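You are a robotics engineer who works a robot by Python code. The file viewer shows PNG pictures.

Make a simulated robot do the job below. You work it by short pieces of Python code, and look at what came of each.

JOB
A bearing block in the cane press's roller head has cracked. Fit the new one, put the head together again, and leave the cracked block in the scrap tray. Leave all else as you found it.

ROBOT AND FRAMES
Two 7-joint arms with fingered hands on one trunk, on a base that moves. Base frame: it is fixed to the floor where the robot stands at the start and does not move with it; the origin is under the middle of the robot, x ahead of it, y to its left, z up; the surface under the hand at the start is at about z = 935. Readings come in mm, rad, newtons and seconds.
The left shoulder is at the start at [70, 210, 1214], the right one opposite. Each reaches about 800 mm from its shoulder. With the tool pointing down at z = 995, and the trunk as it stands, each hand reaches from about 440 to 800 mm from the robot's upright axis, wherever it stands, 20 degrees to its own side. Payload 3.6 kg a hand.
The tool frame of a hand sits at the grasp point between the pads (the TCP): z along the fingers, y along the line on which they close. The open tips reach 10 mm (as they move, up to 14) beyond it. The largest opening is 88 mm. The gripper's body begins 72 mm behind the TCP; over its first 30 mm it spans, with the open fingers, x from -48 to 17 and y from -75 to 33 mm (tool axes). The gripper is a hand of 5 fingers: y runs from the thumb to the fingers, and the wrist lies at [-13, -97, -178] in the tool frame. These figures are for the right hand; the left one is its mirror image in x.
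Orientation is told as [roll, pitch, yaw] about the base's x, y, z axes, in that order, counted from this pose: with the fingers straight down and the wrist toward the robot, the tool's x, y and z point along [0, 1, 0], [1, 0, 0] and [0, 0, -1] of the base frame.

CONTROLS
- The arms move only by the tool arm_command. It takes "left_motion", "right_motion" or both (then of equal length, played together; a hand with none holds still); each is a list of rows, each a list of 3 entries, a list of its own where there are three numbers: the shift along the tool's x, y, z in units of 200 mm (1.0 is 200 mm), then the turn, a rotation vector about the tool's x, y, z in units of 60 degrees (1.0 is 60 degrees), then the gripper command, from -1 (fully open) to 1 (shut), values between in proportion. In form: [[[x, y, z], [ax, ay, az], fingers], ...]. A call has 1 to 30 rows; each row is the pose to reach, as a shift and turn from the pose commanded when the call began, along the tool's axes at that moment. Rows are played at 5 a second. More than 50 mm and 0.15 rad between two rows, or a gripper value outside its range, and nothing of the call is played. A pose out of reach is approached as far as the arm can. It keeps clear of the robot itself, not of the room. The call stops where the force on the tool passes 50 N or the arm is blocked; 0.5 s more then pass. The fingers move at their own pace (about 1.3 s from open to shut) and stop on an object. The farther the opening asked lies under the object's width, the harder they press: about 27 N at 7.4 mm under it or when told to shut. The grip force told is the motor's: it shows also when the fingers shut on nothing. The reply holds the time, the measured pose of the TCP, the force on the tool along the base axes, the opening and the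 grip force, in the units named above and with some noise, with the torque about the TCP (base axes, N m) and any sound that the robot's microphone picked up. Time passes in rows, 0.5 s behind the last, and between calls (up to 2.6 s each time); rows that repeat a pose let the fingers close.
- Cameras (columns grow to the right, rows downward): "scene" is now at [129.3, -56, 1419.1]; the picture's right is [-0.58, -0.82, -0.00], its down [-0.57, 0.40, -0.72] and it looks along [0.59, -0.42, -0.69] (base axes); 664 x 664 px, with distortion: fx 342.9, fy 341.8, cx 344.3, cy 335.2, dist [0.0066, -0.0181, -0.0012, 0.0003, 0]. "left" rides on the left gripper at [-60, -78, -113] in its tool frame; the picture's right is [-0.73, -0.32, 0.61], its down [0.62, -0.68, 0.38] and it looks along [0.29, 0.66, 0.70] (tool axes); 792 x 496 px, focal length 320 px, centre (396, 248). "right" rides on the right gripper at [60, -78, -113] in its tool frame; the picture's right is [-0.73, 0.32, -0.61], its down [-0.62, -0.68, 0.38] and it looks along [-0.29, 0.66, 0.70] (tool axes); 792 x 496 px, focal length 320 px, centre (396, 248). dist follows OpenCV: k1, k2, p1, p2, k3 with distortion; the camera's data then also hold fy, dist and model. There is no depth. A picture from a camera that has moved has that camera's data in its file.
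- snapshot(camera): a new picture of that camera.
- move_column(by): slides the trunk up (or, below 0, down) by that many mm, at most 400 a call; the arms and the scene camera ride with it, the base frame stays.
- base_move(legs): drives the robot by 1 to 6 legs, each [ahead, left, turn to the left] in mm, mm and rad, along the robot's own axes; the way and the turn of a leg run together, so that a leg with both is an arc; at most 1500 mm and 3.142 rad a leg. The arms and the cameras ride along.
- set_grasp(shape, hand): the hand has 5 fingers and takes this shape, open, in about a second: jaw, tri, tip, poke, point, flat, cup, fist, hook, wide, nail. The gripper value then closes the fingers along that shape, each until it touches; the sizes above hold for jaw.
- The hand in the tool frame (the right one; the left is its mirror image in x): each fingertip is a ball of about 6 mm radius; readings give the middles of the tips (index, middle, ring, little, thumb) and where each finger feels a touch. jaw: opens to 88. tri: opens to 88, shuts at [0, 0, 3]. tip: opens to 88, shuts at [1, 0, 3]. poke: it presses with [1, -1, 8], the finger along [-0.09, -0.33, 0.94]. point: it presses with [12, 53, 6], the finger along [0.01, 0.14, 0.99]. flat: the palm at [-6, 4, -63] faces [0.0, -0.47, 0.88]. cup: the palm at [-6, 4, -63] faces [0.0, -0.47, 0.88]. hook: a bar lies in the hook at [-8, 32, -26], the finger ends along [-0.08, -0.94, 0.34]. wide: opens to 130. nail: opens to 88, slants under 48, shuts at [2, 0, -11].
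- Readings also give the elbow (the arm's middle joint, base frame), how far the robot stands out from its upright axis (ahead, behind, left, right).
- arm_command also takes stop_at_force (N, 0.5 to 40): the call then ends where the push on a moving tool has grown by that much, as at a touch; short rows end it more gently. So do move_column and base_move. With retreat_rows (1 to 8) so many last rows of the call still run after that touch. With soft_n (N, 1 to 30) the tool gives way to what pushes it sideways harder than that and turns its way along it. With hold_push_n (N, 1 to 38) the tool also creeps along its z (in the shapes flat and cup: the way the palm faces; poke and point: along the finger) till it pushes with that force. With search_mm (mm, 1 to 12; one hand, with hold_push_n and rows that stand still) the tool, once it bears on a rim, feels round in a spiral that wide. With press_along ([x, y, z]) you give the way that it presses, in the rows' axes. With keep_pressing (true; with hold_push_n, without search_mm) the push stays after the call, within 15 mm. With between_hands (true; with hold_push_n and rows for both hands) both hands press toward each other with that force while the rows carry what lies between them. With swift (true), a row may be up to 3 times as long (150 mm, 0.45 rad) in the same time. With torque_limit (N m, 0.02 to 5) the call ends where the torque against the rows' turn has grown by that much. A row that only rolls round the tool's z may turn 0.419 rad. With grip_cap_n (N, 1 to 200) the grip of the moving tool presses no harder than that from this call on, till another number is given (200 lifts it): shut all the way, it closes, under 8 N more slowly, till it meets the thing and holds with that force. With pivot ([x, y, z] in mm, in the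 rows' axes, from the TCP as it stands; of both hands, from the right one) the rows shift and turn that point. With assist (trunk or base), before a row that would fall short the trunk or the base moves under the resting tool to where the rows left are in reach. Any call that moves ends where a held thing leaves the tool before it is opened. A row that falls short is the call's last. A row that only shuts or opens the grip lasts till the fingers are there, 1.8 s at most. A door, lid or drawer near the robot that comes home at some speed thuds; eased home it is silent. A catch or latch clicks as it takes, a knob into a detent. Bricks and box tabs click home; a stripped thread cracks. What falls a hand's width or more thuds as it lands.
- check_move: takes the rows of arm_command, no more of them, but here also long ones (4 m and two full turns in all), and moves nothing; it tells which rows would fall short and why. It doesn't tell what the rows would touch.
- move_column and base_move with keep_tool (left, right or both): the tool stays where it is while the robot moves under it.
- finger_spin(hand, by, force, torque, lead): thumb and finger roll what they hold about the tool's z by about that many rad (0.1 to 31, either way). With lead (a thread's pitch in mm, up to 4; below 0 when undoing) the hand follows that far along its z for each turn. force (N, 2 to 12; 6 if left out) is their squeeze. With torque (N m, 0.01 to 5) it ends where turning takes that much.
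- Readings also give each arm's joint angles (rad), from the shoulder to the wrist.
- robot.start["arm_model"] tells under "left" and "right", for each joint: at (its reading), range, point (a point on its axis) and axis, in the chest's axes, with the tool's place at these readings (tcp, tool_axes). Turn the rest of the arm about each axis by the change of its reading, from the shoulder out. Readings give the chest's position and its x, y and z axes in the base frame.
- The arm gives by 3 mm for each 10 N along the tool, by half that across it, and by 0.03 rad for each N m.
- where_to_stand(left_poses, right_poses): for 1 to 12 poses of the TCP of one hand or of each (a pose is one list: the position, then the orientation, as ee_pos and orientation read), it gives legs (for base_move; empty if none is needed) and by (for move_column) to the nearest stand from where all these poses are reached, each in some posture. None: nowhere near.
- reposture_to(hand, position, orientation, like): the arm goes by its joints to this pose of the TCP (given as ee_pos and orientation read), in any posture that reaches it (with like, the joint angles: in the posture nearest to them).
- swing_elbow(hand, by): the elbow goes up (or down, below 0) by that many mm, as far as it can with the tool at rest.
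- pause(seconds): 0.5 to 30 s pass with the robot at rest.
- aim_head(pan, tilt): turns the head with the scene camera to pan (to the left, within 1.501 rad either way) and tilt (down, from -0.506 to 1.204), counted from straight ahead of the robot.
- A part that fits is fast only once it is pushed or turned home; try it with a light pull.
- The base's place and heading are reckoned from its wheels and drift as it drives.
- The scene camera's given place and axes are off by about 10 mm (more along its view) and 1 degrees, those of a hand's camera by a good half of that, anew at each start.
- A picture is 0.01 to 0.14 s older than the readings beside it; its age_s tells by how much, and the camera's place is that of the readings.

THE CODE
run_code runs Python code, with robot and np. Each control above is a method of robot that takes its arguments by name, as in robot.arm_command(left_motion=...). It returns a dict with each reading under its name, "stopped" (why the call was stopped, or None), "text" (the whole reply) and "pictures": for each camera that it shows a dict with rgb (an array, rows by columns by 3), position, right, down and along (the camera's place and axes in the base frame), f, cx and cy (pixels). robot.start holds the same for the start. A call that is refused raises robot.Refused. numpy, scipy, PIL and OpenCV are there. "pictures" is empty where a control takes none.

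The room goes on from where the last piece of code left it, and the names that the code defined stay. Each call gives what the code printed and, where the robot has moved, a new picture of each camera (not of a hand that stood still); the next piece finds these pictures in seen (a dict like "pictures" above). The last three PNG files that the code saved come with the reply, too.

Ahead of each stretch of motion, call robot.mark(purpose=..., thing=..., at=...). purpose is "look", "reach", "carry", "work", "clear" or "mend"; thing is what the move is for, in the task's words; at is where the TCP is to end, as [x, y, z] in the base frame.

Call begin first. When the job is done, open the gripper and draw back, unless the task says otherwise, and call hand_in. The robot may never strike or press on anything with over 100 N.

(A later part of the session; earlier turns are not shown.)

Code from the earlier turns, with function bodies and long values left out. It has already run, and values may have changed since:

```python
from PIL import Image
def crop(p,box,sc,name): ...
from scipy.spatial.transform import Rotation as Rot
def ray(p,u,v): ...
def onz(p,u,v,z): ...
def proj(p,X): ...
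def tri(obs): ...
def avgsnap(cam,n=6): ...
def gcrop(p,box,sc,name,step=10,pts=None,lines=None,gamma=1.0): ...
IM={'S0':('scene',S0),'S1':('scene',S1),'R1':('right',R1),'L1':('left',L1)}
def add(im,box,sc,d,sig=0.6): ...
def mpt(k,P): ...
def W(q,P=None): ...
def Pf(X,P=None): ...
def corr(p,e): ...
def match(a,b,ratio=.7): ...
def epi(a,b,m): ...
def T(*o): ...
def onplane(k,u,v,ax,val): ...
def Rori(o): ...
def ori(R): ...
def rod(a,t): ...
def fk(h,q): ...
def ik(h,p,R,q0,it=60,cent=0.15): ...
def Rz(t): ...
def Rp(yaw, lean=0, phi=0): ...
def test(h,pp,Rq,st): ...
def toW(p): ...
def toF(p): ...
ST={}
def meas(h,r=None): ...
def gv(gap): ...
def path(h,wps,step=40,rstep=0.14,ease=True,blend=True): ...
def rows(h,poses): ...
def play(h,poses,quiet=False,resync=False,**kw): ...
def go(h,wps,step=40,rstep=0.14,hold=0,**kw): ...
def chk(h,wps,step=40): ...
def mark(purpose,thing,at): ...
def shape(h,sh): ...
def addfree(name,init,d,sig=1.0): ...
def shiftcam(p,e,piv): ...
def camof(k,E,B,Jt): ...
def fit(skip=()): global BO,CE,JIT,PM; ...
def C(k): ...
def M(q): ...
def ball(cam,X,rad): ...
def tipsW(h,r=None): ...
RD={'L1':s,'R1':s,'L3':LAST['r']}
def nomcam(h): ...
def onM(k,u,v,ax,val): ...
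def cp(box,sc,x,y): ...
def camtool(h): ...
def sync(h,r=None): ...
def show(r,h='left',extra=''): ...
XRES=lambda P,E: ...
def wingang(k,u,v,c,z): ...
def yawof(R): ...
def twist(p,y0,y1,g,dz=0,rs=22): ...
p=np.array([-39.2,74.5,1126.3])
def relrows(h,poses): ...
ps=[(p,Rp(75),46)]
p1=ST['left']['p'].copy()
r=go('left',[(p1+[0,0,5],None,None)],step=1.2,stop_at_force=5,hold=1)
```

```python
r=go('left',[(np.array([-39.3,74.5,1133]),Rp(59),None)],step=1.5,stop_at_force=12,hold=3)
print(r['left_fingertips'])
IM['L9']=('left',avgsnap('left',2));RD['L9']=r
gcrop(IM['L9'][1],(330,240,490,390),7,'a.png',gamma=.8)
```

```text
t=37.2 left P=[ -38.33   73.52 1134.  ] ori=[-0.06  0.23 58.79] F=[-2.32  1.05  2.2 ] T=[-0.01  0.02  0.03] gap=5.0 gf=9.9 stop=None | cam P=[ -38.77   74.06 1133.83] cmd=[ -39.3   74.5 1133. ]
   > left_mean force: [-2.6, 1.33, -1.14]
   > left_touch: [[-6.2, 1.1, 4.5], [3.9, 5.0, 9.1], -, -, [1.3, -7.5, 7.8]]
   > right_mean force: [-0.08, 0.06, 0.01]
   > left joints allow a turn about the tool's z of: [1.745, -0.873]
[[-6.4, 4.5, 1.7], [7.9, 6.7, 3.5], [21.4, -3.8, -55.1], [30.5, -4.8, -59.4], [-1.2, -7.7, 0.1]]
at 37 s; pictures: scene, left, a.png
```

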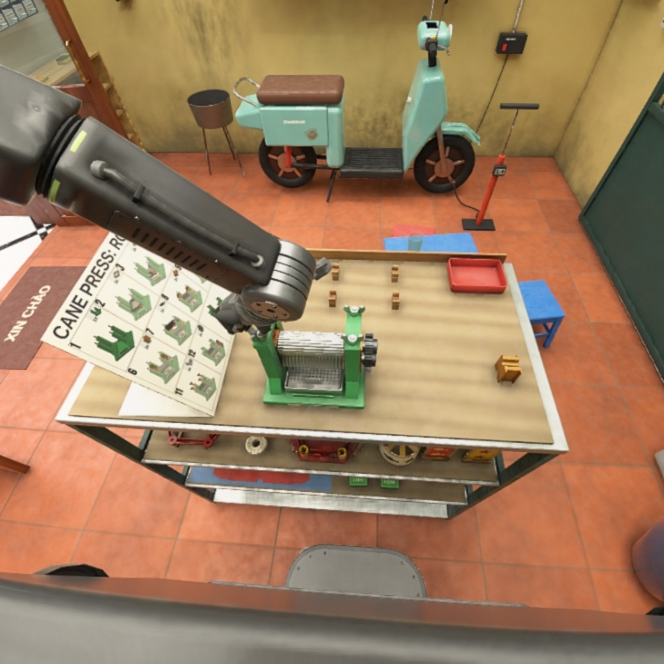

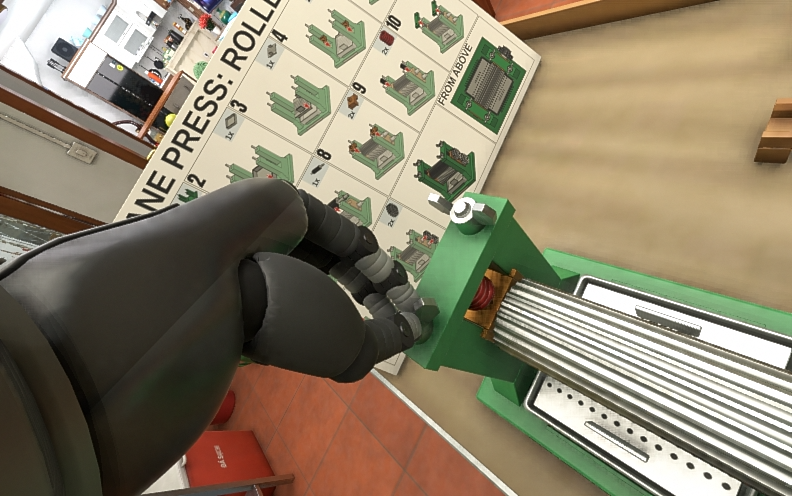

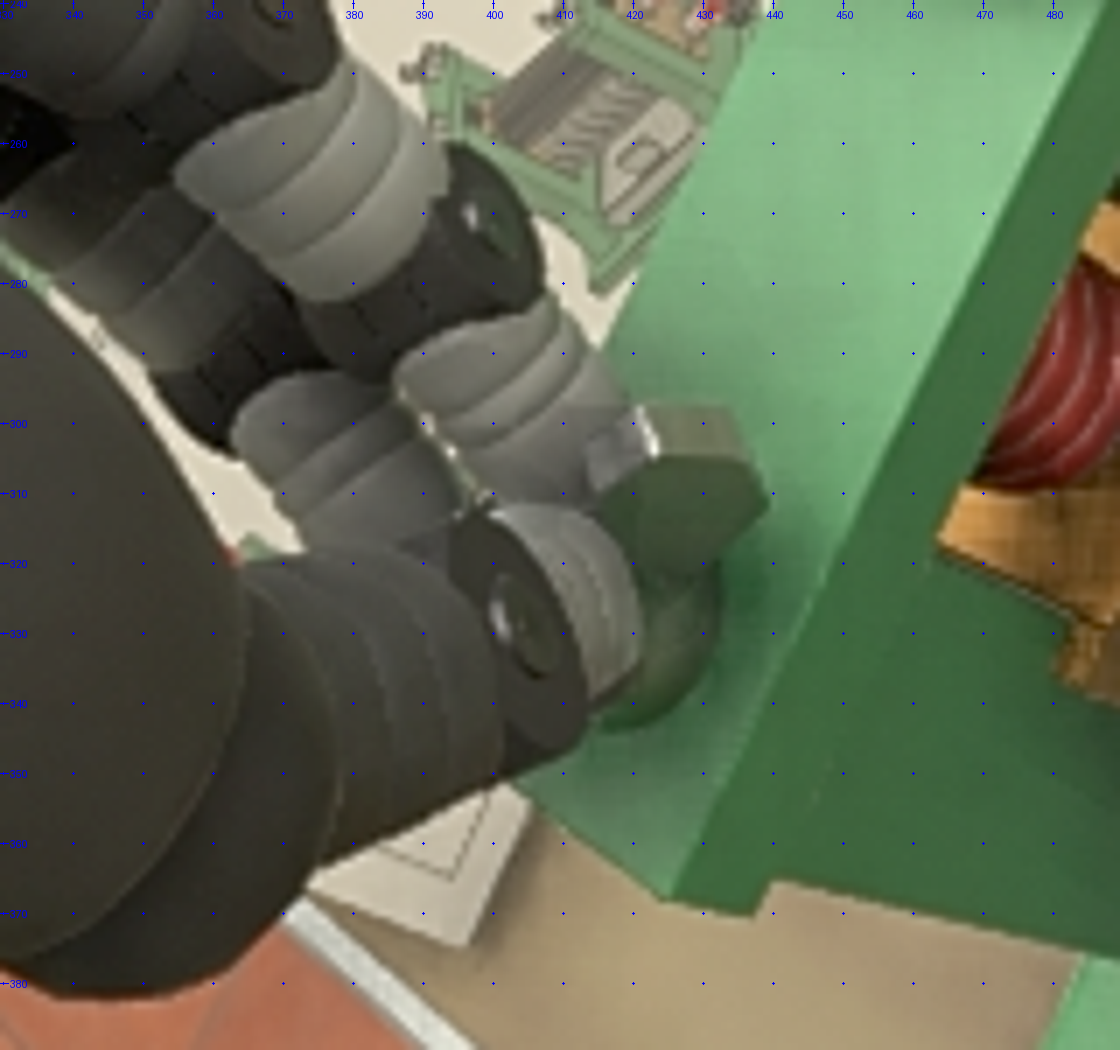

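```python
mark('work','wing nut, near left',p)
r=play('left',[(ST['left']['p'],Rp(59),46),(p+[0,0,3],Rp(55),46),(p,Rp(48),46)],quiet=True)
r=play('left',twist(p,48,-121,46))
IM['L10']=('left',avgsnap('left',2));RD['L10']=r
a=gcrop(IM['L7'][1],(355,270,440,345),8,None,gamma=.8);b=gcrop(IM['L10'][1],(355,270,440,345),8,None,gamma=.8)
def side(ims,name='a.png'):
    Wd=sum(i.width for i in ims);o=Image.new('RGB',(Wd,max(i.height for i in ims)));x=0
    for i in ims: o.paste(i,(x,0));x+=i.width
    o.save(name)
side([a,b])
```

```text
t=41.6 left P=[ -36.69   73.62 1125.9 ] ori=[   0.06   -0.52 -121.17] F=[-0.68  0.83 -0.5 ] T=[ 0.    0.02 -0.03] gap=45.5 gf=0.1 stop=None | cam P=[ -36.77   75.19 1126.07] cmd=[ -39.2   74.5 1126.3]
   > left joints allow a turn about the tool's z of: [1.047, -1.047]
at 42 s; pictures: scene, left, a.png
```

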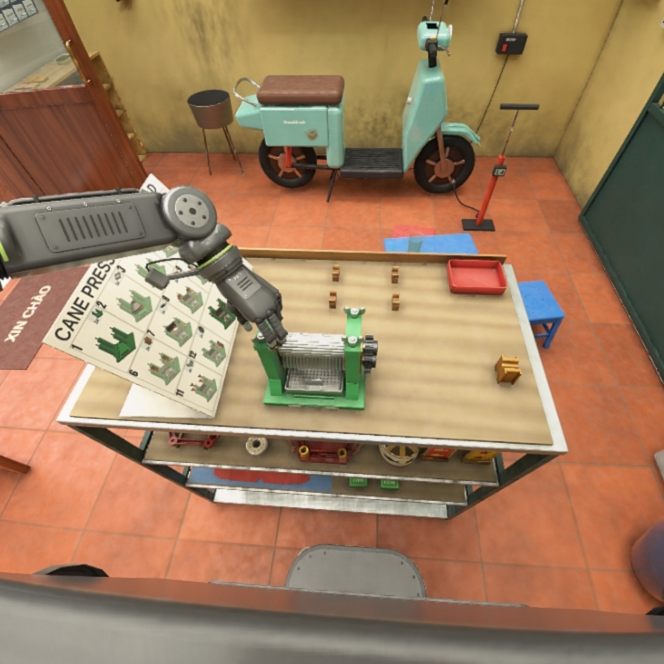

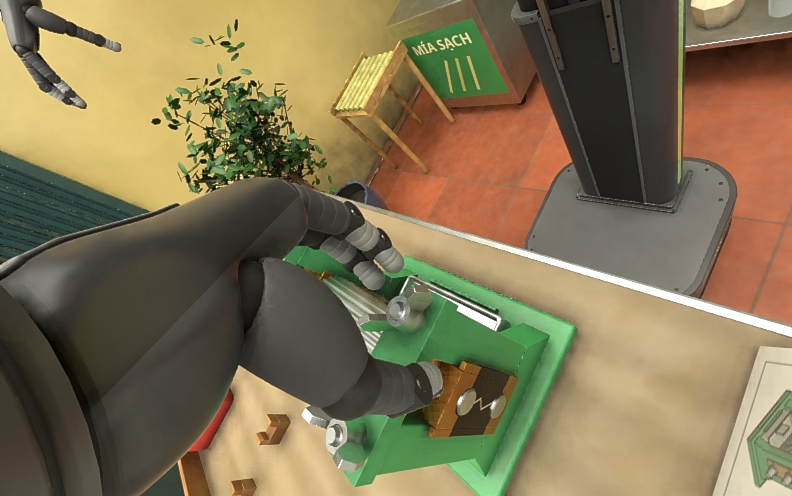

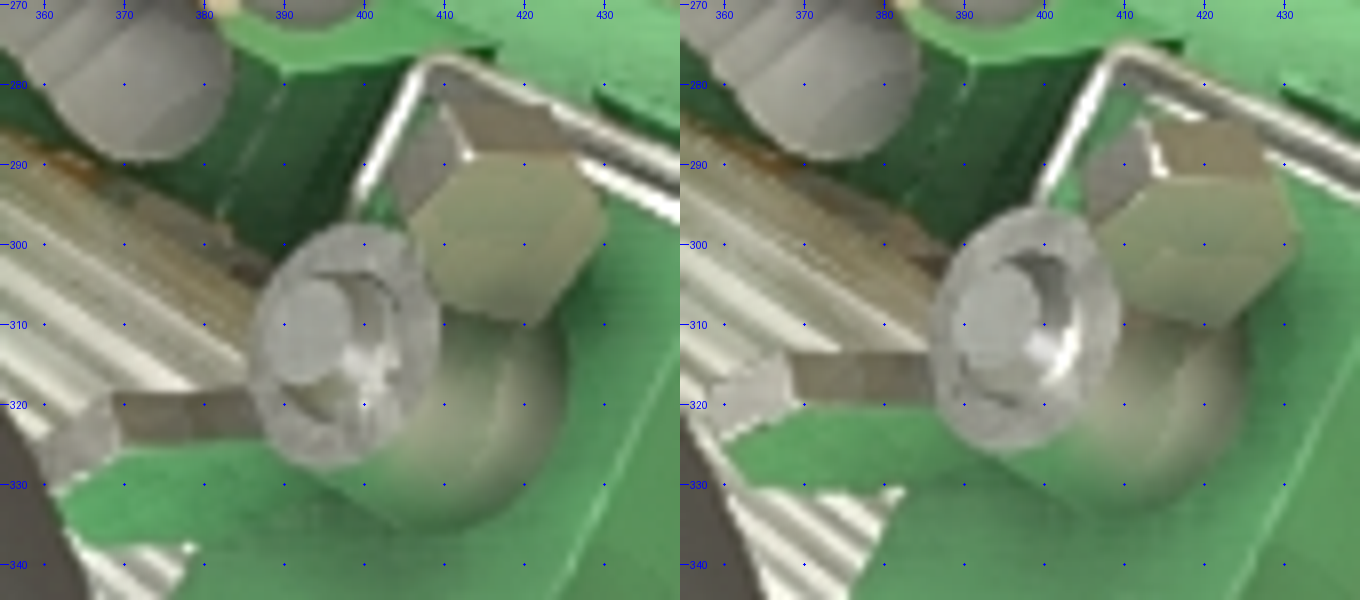

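```python
fit()
print('NL wing',wingang('L10',*cp((355,270),8,1125-680,160),(-PM['Sa'],PM['Cb']),PM['Hc']+20))
def Rtilt(yaw,phi,h='left'):
    # tool turned about its x so that 'down' is [0,sin phi,cos phi] in tool axes
    return Rp(yaw)@rod([1.,0,0],np.radians(phi))
RC=Rtilt(-70,15);print(RC.T@[0,0,-1.])
NL=M([-PM['Sa'],PM['Cb'],0]);print(NL)
TIP=np.array([-12,53,0.])
st=NL+[0,0,1165]+17*np.array([np.cos(np.radians(60)),np.sin(np.radians(60)),0])
tgt=st-RC@TIP;print(tgt)
mark('reach','wing nut, near left',tgt)
r=go('left',[(p+[0,0,25],None,None),(tgt,RC,88)])
r=shape('left','point')
IM['L11']=('left',avgsnap('left',2));RD['L11']=r
print(toF(tipsW('left')))
```

```text
X=510.6(0.5) Y=-180.9(0.5) th=-0.307(0.00) Zb=960.6(0.7) Ba=73.3(0.3) Bb=98.1(0.3) Cb=74.8(0.2) Ct=12.8(0.1) Ca=44.5(0.1) Hc=1114.6(0.4) Sa=29.9(0.1) Hs=1128.7(0.5) Ga=41.8(0.2) Gz=995.6(0.7) Ga2=58.9(0.2) Gt=11.4(0.1)
centre in work frame [-9.77 -0.6   0.  ] -0.16846453828519153 base shift [ 0.56  1.14 -0.  ]
scene [-4.66 -0.92  7.48] [-0.41 -1.37 -0.01] sd [1.63 1.41 1.59] [0.14 0.17 0.14]
left [-0.62 -3.06  2.83] [-0.32  0.14 -0.04] sd [0.44 0.49 0.62] [0.12 0.1  0.14]
right [ -7.68   4.35 -14.56] [-0.88 -0.52 -0.09] sd [1.03 1.02 1.59] [0.2  0.15 0.16]
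rms 0.975065824530683
   ('L4', 'sNL') [-1.03 -0.3 ]
   ('L4', 'b_nl') [-2.19  0.28]
   ('L7', 'sNL') [1.25 0.43]
   ('L7', 'cL_fl') [-1.36  0.07]
   ('L7', 'b_nl') [-0.47 -1.66]
   ('R1', 'cL_fr') [-2.47  0.71]
   ('S1', 'sNR') [ 0.23 -1.93]
   ('S1', 'b_nl') [1.79 0.32]
   rLn [189.68 -16.27 958.06]
   rLf [280.34 -16.58 959.24]
   rRn [ 190.17 -166.95  959.12]
   rRf [ 280.33 -166.89  958.07]
NL wing (np.float64(140.38888565636063), np.float64(13.562449860496466))
[0.   0.26 0.97]
[-39.42  74.33   0.  ]
[ -37.15  141.26 1178.72]
t=44.1 left P=[ -34.06  140.37 1178.2 ] ori=[ -0.06  14.84 -70.12] F=[-0.35 -0.22  0.5 ] T=[-0.01  0.01 -0.02] gap=87.2 gf=0.1 stop=None | cam P=[ -33.65  140.9  1178.7 ] cmd=[ -37.15  141.26 1178.72]
   > left joints allow a turn about the tool's z of: [1.047, -2.094]
[[-11.7, 52.7, -0.3], [7.8, -6.4, -43.1], [21.4, -9.4, -48.0], [30.8, -9.2, -49.5], [-15.8, 27.1, -23.1]] 0.0
[[ -27.87   88.25 1165.  ]
 [ -25.19  138.32 1221.49]
 [ -12.96  144.49 1226.99]
 [  -3.92  147.15 1228.38]
 [ -38.13  104.64 1193.6 ]]
at 46 s; pictures: scene, left
```

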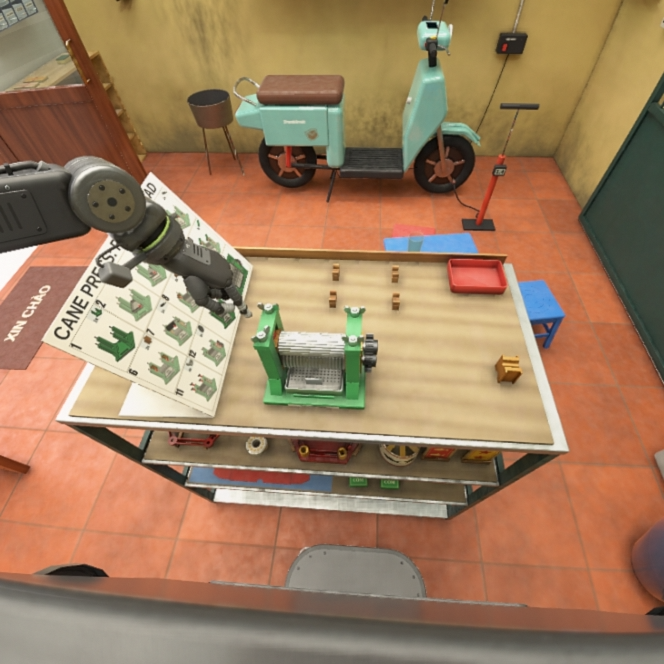

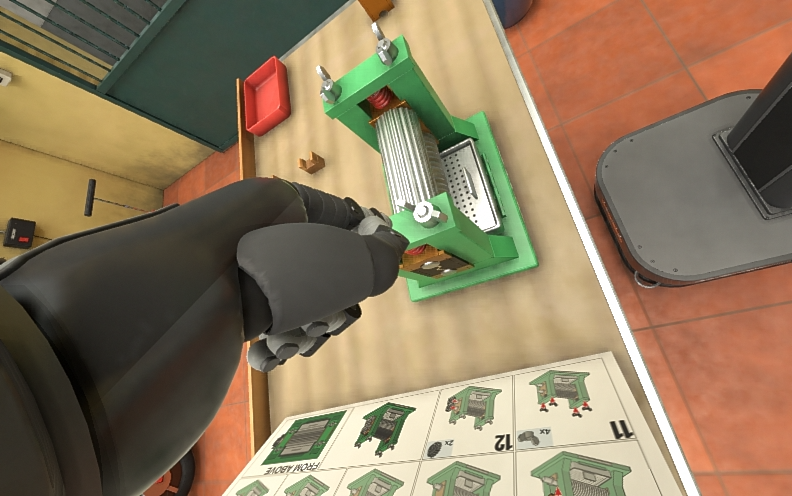

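```python
def best(h,r=None):
    p1,R1_=meas(h,r);p2,R2_=camtool(h);return (p1+p2)/2,R2_
def sync(h,r=None,k=1.0):
    p,R=best(h,r);o=ST[h]
    ST[h]=dict(p=o['p']+k*(p-o['p']),R=o['R']@Rot.from_rotvec(k*Rot.from_matrix(o['R'].T@R).as_rotvec()).as_matrix(),g=o['g'])
sync('left')
def crankposes(c,R,tip,a0,a1,z0,z1,rad=17,da=30):
    n=int(np.ceil(abs(a1-a0)/da));out=[]
    for t in np.arange(1,n+1)/n:
        a=np.radians(a0+(a1-a0)*t);out.append((np.array([c[0]+rad*np.cos(a),c[1]+rad*np.sin(a),z0+(z1-z0)*t])-R@tip,R,88))
    return out
def crankpos(c,R,tip,a,z,rad=17):
    a=np.radians(a);return np.array([c[0]+rad*np.cos(a),c[1]+rad*np.sin(a),z])-R@tip
CAP=1114.7
mark('work','wing nut, near left',crankpos(NL,RC,TIP,60,CAP+17))
r=go('left',[(crankpos(NL,RC,TIP,60,CAP+30),RC,88),(crankpos(NL,RC,TIP,60,CAP+14),RC,88)],step=12);sync('left',k=.6)
print(toF(tipsW('left'))[0]-NL)
r=play('left',crankposes(NL,RC,TIP,60,60+720,CAP+14,CAP+17),stop_at_force=12)
print(toF(tipsW('left'))[0]-NL,r['left_fingertips'][0])
IM['L12']=('left',avgsnap('left',2));RD['L12']=r
gcrop(IM['L12'][1],(340,160,480,290),8,'a.png',gamma=.8)
```

```text
t=47.3 left P=[ -37.14  141.5  1143.1 ] ori=[ -0.06  14.9  -70.12] F=[ 0.4  -0.61 -0.2 ] T=[ 0.01 -0.03  0.03] gap=0.0 gf=0.1 stop=None | cam P=[ -37.29  142.58 1141.79] cmd=[ -37.15  141.26 1142.42]
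   > left joints allow a turn about the tool's z of: [1.222, -2.094]
[   7.64   18.82 1129.08]
t=56.4 left P=[ -37.03  140.48 1144.2 ] ori=[  0.11  14.78 -70.35] F=[2.4  0.02 0.7 ] T=[-0.04 -0.01  0.08] gap=80.6 gf=0.1 stop=None | cam P=[ -35.06  140.47 1145.  ] cmd=[ -37.15  141.26 1145.42]
   > left_touch: [[-13.6, 49.6, 1.5], -, -, -, -]
   > left joints allow a turn about the tool's z of: [1.222, -2.094]
[   8.97   18.3  1129.74] [-9.9, 49.4, 1.9]
at 56 s; pictures: scene, left, a.png
```

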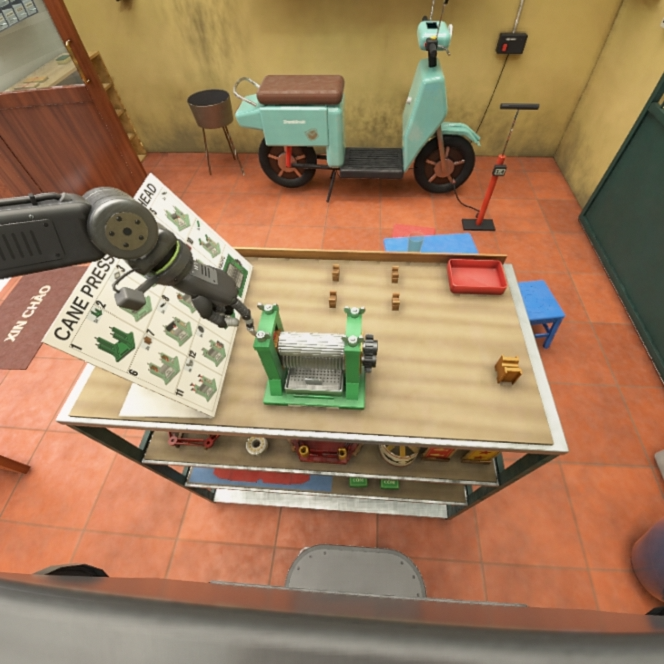

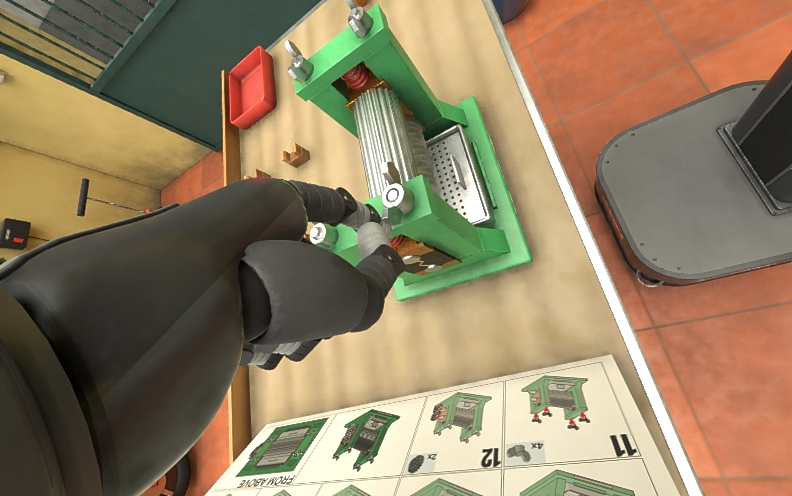

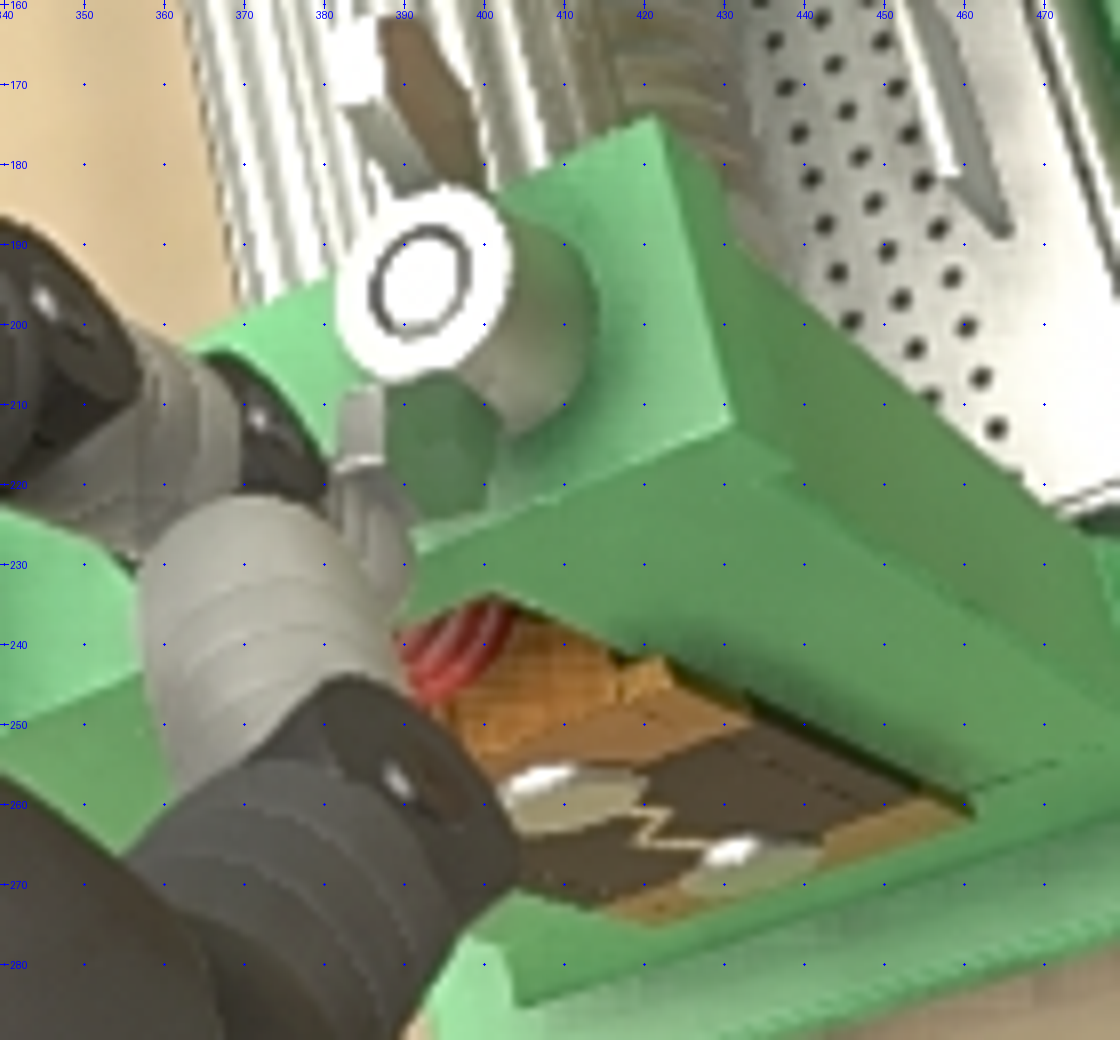

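```python
r=play('left',crankposes(NL,RC,TIP,60,60+900,CAP+17,CAP+20,rad=15.5))
print(toF(tipsW('left'))[0]-NL,r['left_fingertips'][0])
IM['L13']=('left',avgsnap('left',2));RD['L13']=r
def axisl(k,c,zs): return [tuple(proj(C(k),toW([c[0],c[1],z]))[0]) for z in zs]
def nutview(k,c,name='a.png',sc=9,w=55):
    pts=axisl(k,c,[CAP+z for z in (0,5,10,15,20,25)]);u,v=pts[3]
    return gcrop(IM[k][1],(u-w,v-w,u+w,v+w),sc,name,gamma=.8,pts=pts)
nutview('L13',NL)
```

```text
t=63.2 left P=[ -53.67  113.35 1148.6 ] ori=[ -0.    14.78 -70.41] F=[0.45 0.56 0.9 ] T=[ 0.03 -0.02  0.01] gap=0.0 gf=0.1 stop=None | cam P=[ -54.05  114.35 1148.42] cmd=[ -53.4   113.11 1148.42]
   > left joints allow a turn about the tool's z of: [1.396, -2.269]
[  -8.07  -12.33 1135.6 ] [-11.4, 52.1, -0.3]
at 63 s; pictures: scene, left, a.png
```

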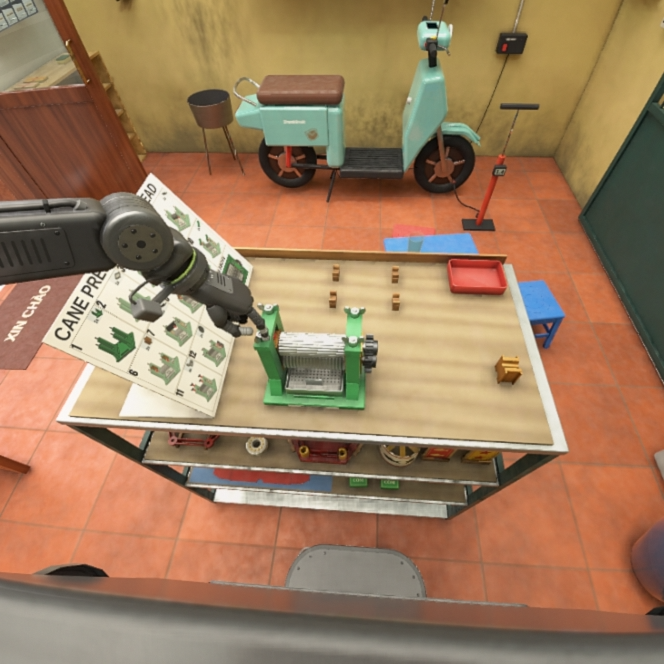

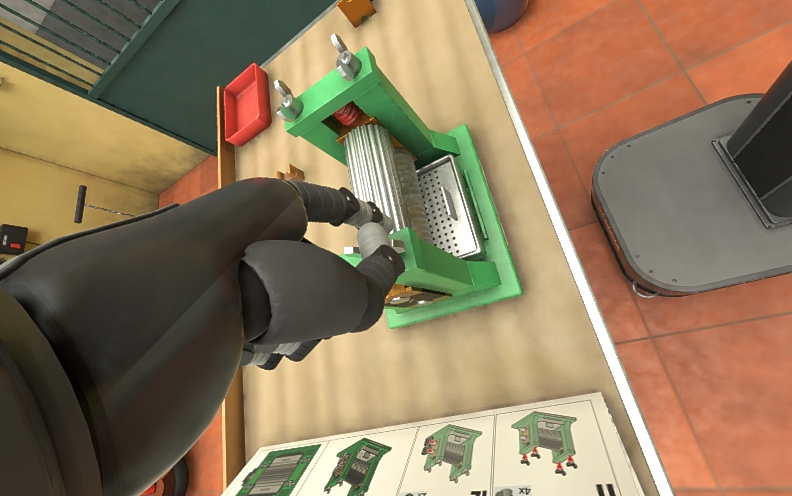

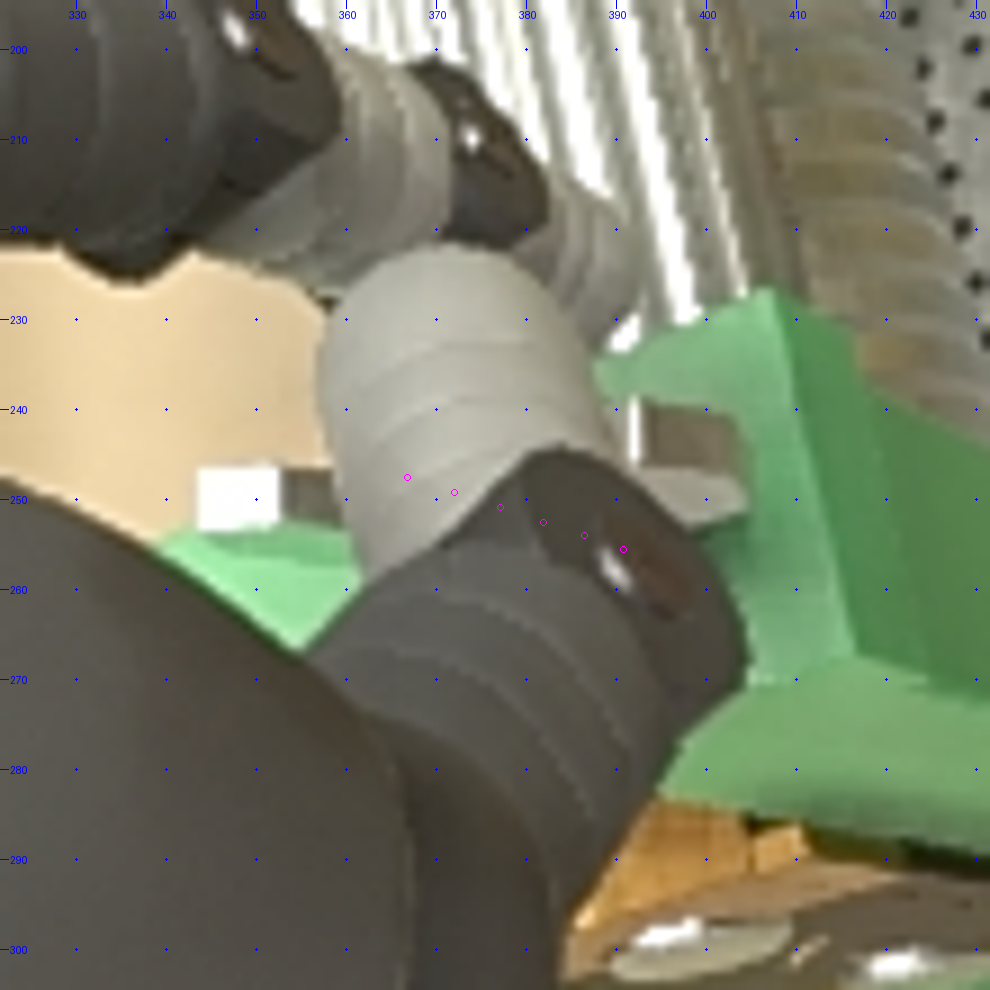

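```python
r=play('left',crankposes(NL,RC,TIP,240,240+540,CAP+20,CAP+21,rad=15.5))
print(toF(tipsW('left'))[0]-NL,r['left_fingertips'][0])
IM['L14']=('left',avgsnap('left',2));RD['L14']=r
nutview('L14',NL)
```

```text
t=67.2 left P=[ -36.88  139.69 1149.1 ] ori=[  0.11  14.78 -70.41] F=[0.07 0.44 1.  ] T=[ 0.03 -0.03 -0.01] gap=0.0 gf=0.0 stop=None | cam P=[ -38.05  139.45 1148.72] cmd=[ -37.9   139.96 1149.42]
   > left joints allow a turn about the tool's z of: [1.222, -2.094]
[   8.82   13.1  1135.94] [-11.6, 53.0, -0.4]
at 67 s; pictures: scene, left, a.png
```

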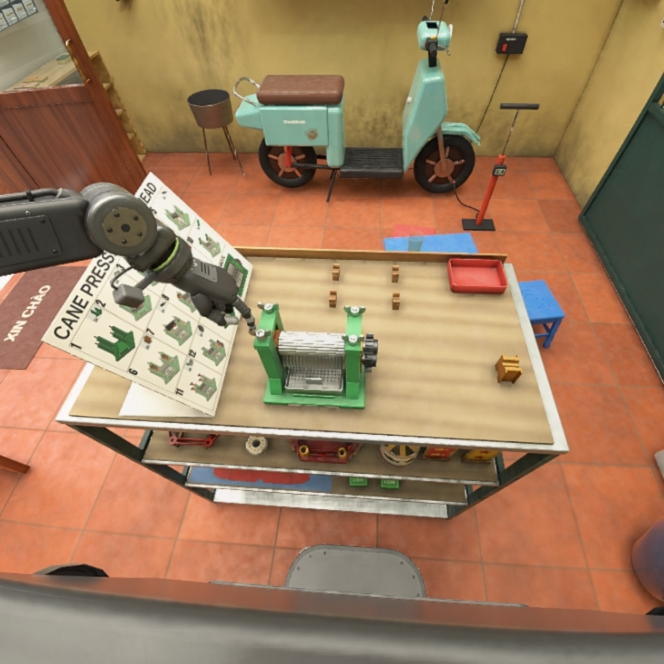

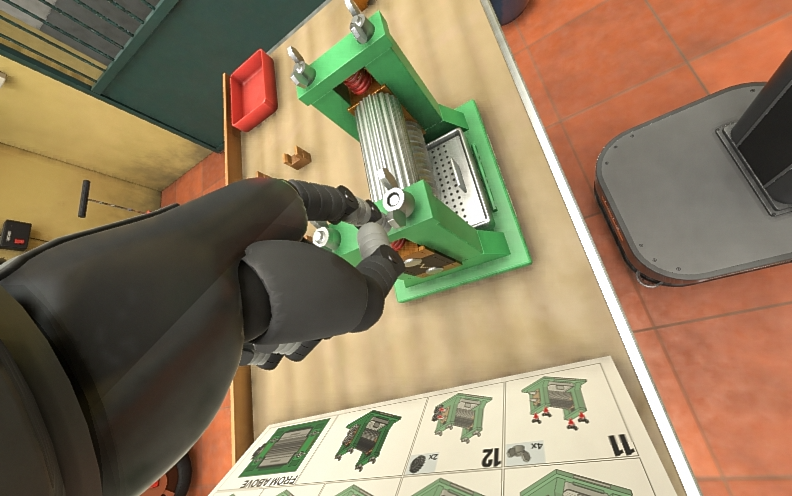

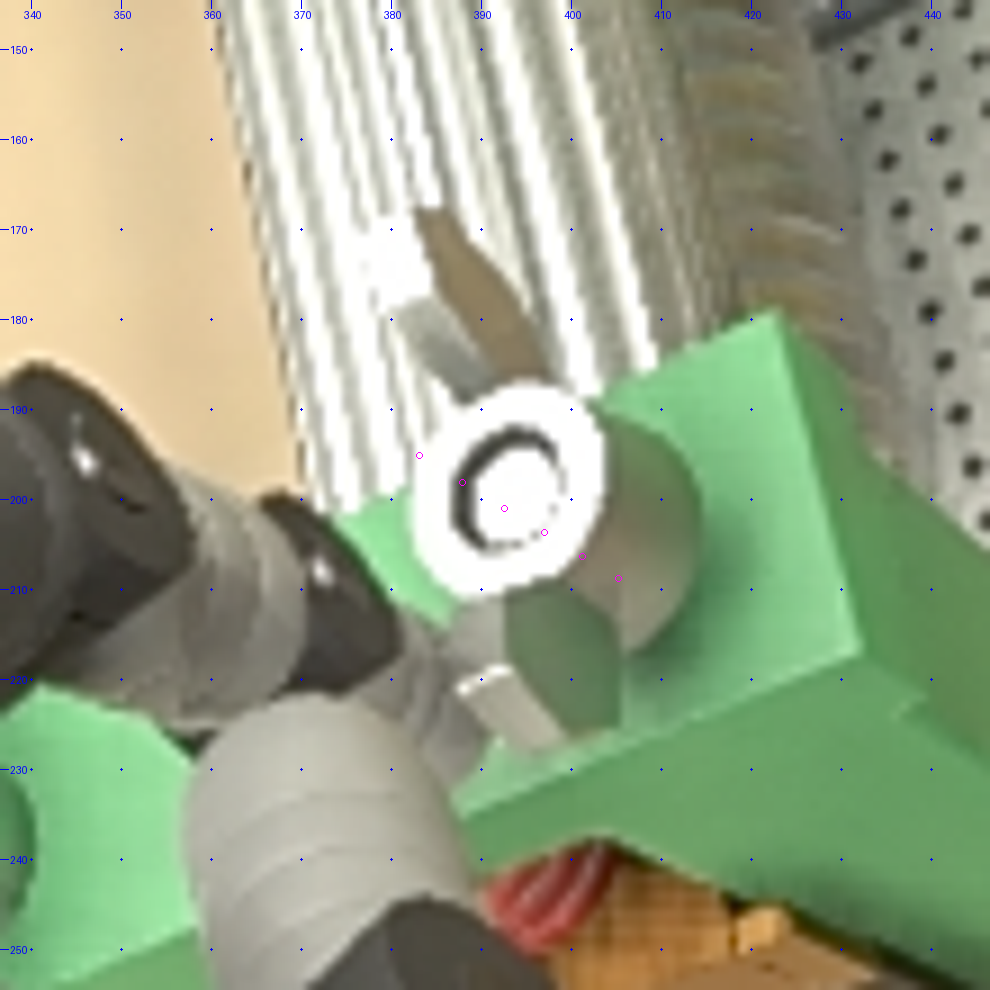

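```python
ps=[(crankpos(NL,RC,TIP,52,CAP+17,15.5),RC,88)]+crankposes(NL,RC,TIP,52,60+360,CAP+16.5,CAP+17,rad=15.5,da=24)
r=play('left',ps)
print(toF(tipsW('left'))[0]-NL,r['left_fingertips'][0])
IM['L15']=('left',avgsnap('left',2));RD['L15']=r
side([nutview('L14',NL,None,12,28),nutview('L15',NL,None,12,28)])
```

```text
t=71.1 left P=[ -38.71  138.17 1145.5 ] ori=[  0.11  14.78 -70.41] F=[ 0.44 -0.07 -0.2 ] T=[0.03 0.01 0.03] gap=0.0 gf=0.0 stop=None | cam P=[ -37.48  140.36 1145.42] cmd=[ -37.9   139.96 1145.42]
   > left joints allow a turn about the tool's z of: [1.222, -2.094]
[   6.99   11.58 1132.34] [-11.6, 53.0, -0.4]
at 71 s; pictures: scene, left, a.png
```

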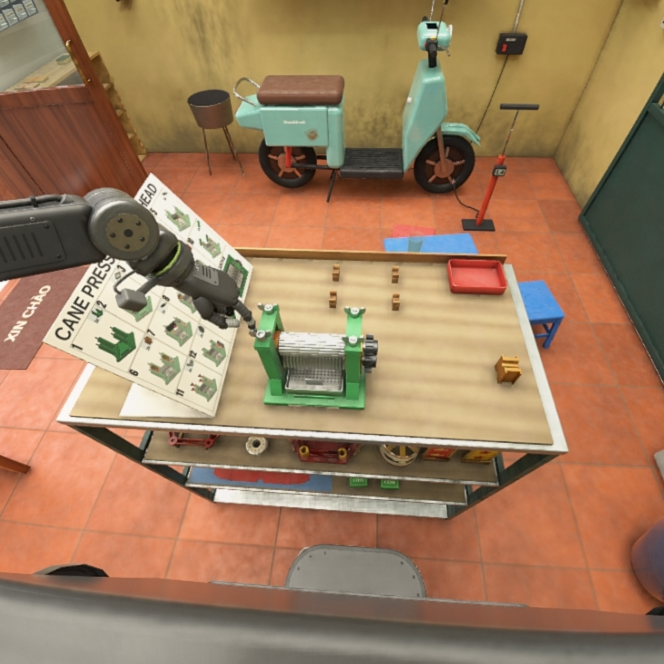

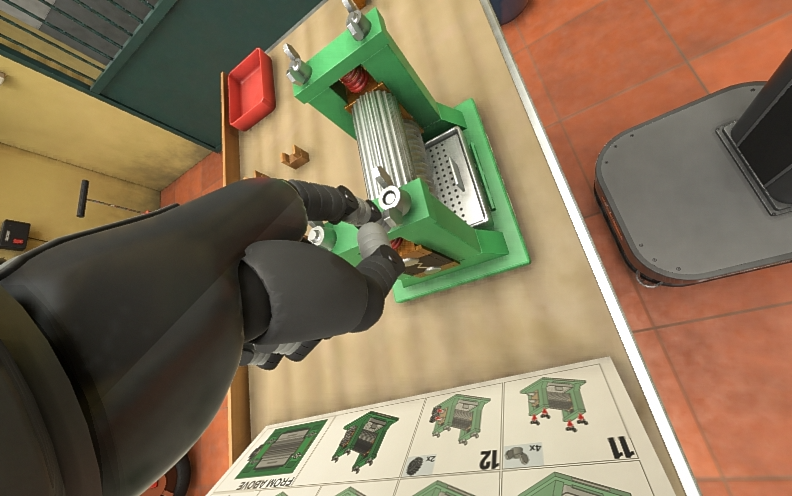

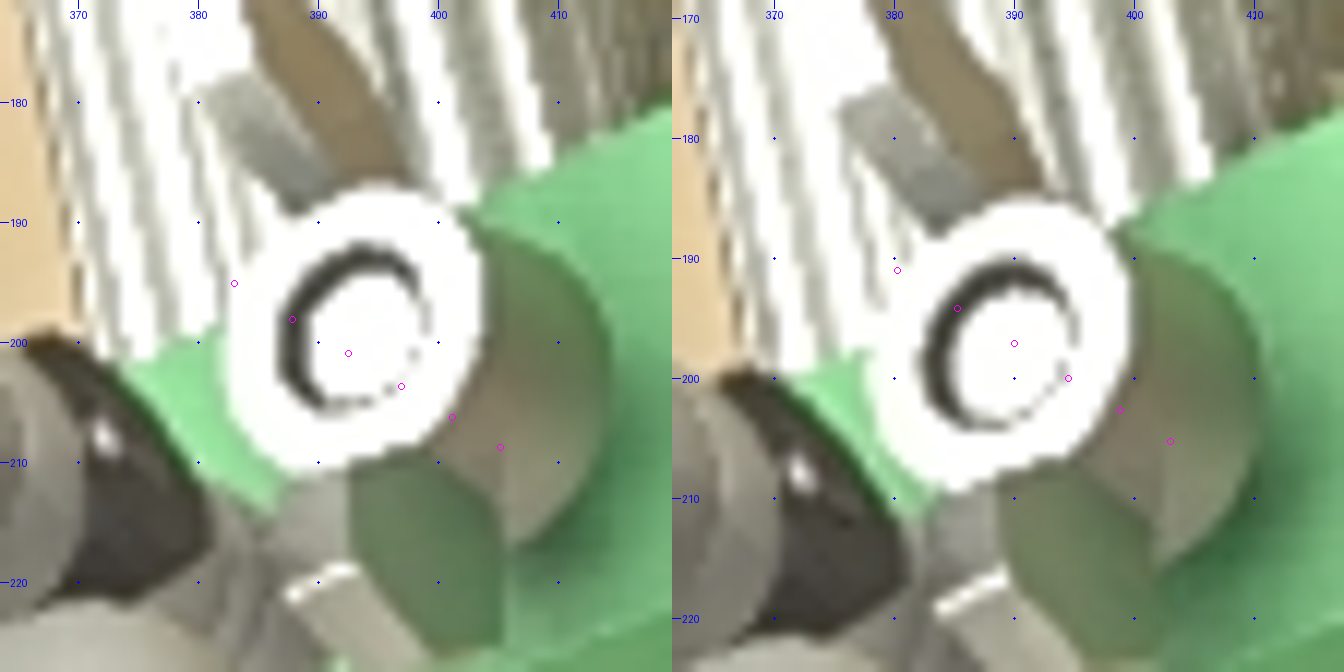

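```python
FL=M([PM['Sa'],PM['Cb'],0]);NR=M([-PM['Sa'],-PM['Cb'],0]);FR=M([PM['Sa'],-PM['Cb'],0]);print(NL,FL,NR,FR)
mark('reach','wing nut, far left',crankpos(FL,RC,TIP,150,CAP+13,15.5))
r=go('left',[(crankpos(NL,RC,TIP,45,CAP+24,18),RC,88),(crankpos(FL,RC,TIP,170,CAP+26,19),RC,88),(crankpos(FL,RC,TIP,200,CAP+13,15.5),RC,88)],step=15);sync('left',k=.5)
mark('work','wing nut, far left',crankpos(FL,RC,TIP,60,CAP+17,15.5))
r=play('left',crankposes(FL,RC,TIP,200,330,CAP+13,CAP+13.3,rad=15.5,da=15),stop_at_force=20)
print(toF(tipsW('left'))[0]-FL,r['left_fingertips'][0])
IM['L16']=('left',avgsnap('left',2));RD['L16']=r
nutview('L16',FL)
```

```text
[-39.42  74.33   0.  ] [20.32 74.15  0.  ] [-39.86 -75.36   0.  ] [ 19.88 -75.53   0.  ]
t=72.6 left P=[  -0.06  120.54 1140.5 ] ori=[  0.    14.9  -70.41] F=[ 0.22 -0.04  0.3 ] T=[-0.03 -0.01 -0.03] gap=0.0 gf=0.1 stop=None | cam P=[  -0.65  121.27 1140.91] cmd=[  -0.47  121.06 1141.42]
   > left joints allow a turn about the tool's z of: [1.047, -2.269]
t=75.1 left P=[  25.11  116.8  1141.8 ] ori=[ -0.06  14.78 -70.64] F=[-2.19 -2.05 -0.1 ] T=[-0.01  0.05 -0.12] gap=0.0 gf=0.0 stop=None | cam P=[  26.56  118.01 1141.27] cmd=[  27.51  118.61 1141.72]
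   > left_touch: [[-8.5, 52.8, -2.8], -, -, -, -]
   > left joints allow a turn about the tool's z of: [0.873, -2.269]
[  11.65  -13.05 1128.9 ] [-12.0, 56.3, -1.5]
at 75 s; pictures: scene, left, a.png
```

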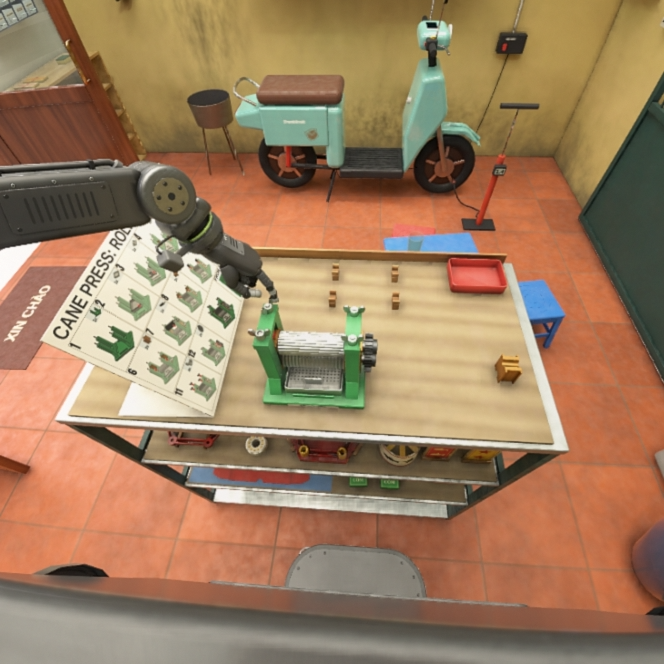

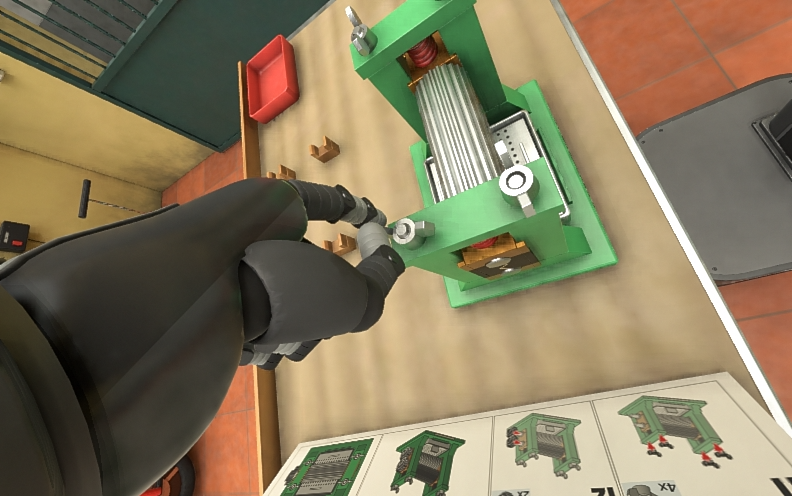

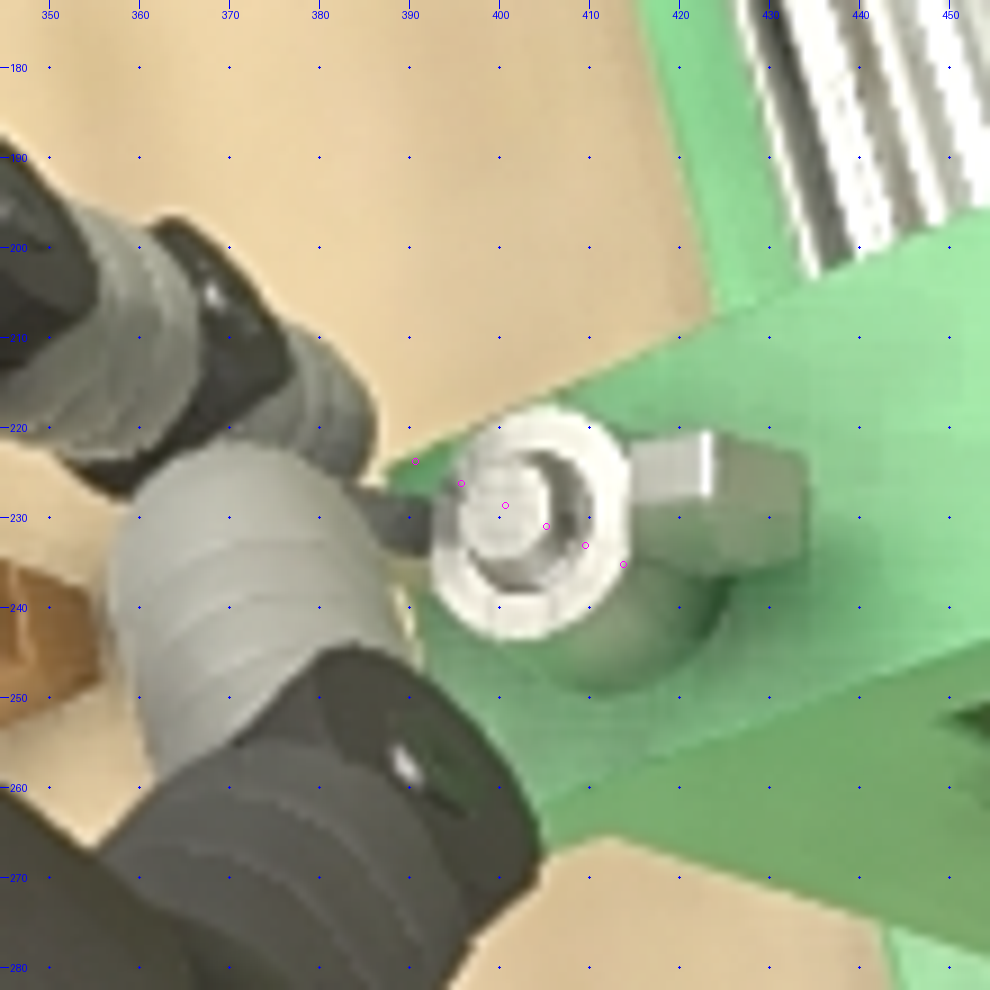

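```python
r=play('left',crankposes(FL,RC,TIP,330,1640,CAP+13.3,CAP+17,rad=15.5))
print(toF(tipsW('left'))[0]-FL,r['left_fingertips'][0])
mark('reach','wing nut, near right',crankpos(NR,RC,TIP,200,CAP+13,15.5))
r=go('left',[(crankpos(FL,RC,TIP,190,CAP+34,19),RC,88),(crankpos(NR,RC,TIP,20,CAP+30,19),RC,88)],step=35);sync('left',k=.5)
IM['L17']=('left',avgsnap('left',2));RD['L17']=r
side([nutview('L17',NR,None,7,45),nutview('L17',FL,None,7,45)])
```

```text
t=86.1 left P=[  -0.81  120.93 1145.9 ] ori=[ -0.11  14.73 -70.12] F=[-0.18 -1.1   0.  ] T=[ 0.02 -0.04  0.02] gap=0.1 gf=0.1 stop=None | cam P=[  -0.47  122.32 1145.52] cmd=[  -0.47  121.06 1145.42]
   > left joints allow a turn about the tool's z of: [1.047, -2.269]
[ -15.75   -5.47 1132.12] [-12.7, 52.8, 0.4]
t=88.2 left P=[ -28.41  -16.54 1158.8 ] ori=[ -0.06  14.84 -70.3 ] F=[-0.32 -0.31  0.2 ] T=[ 0.02 -0.03  0.01] gap=0.1 gf=0.0 stop=None | cam P=[ -28.54  -15.34 1158.46] cmd=[ -28.24  -16.65 1158.42]
   > left joints allow a turn about the tool's z of: [1.396, -2.443]
at 88 s; pictures: scene, left, a.png
```

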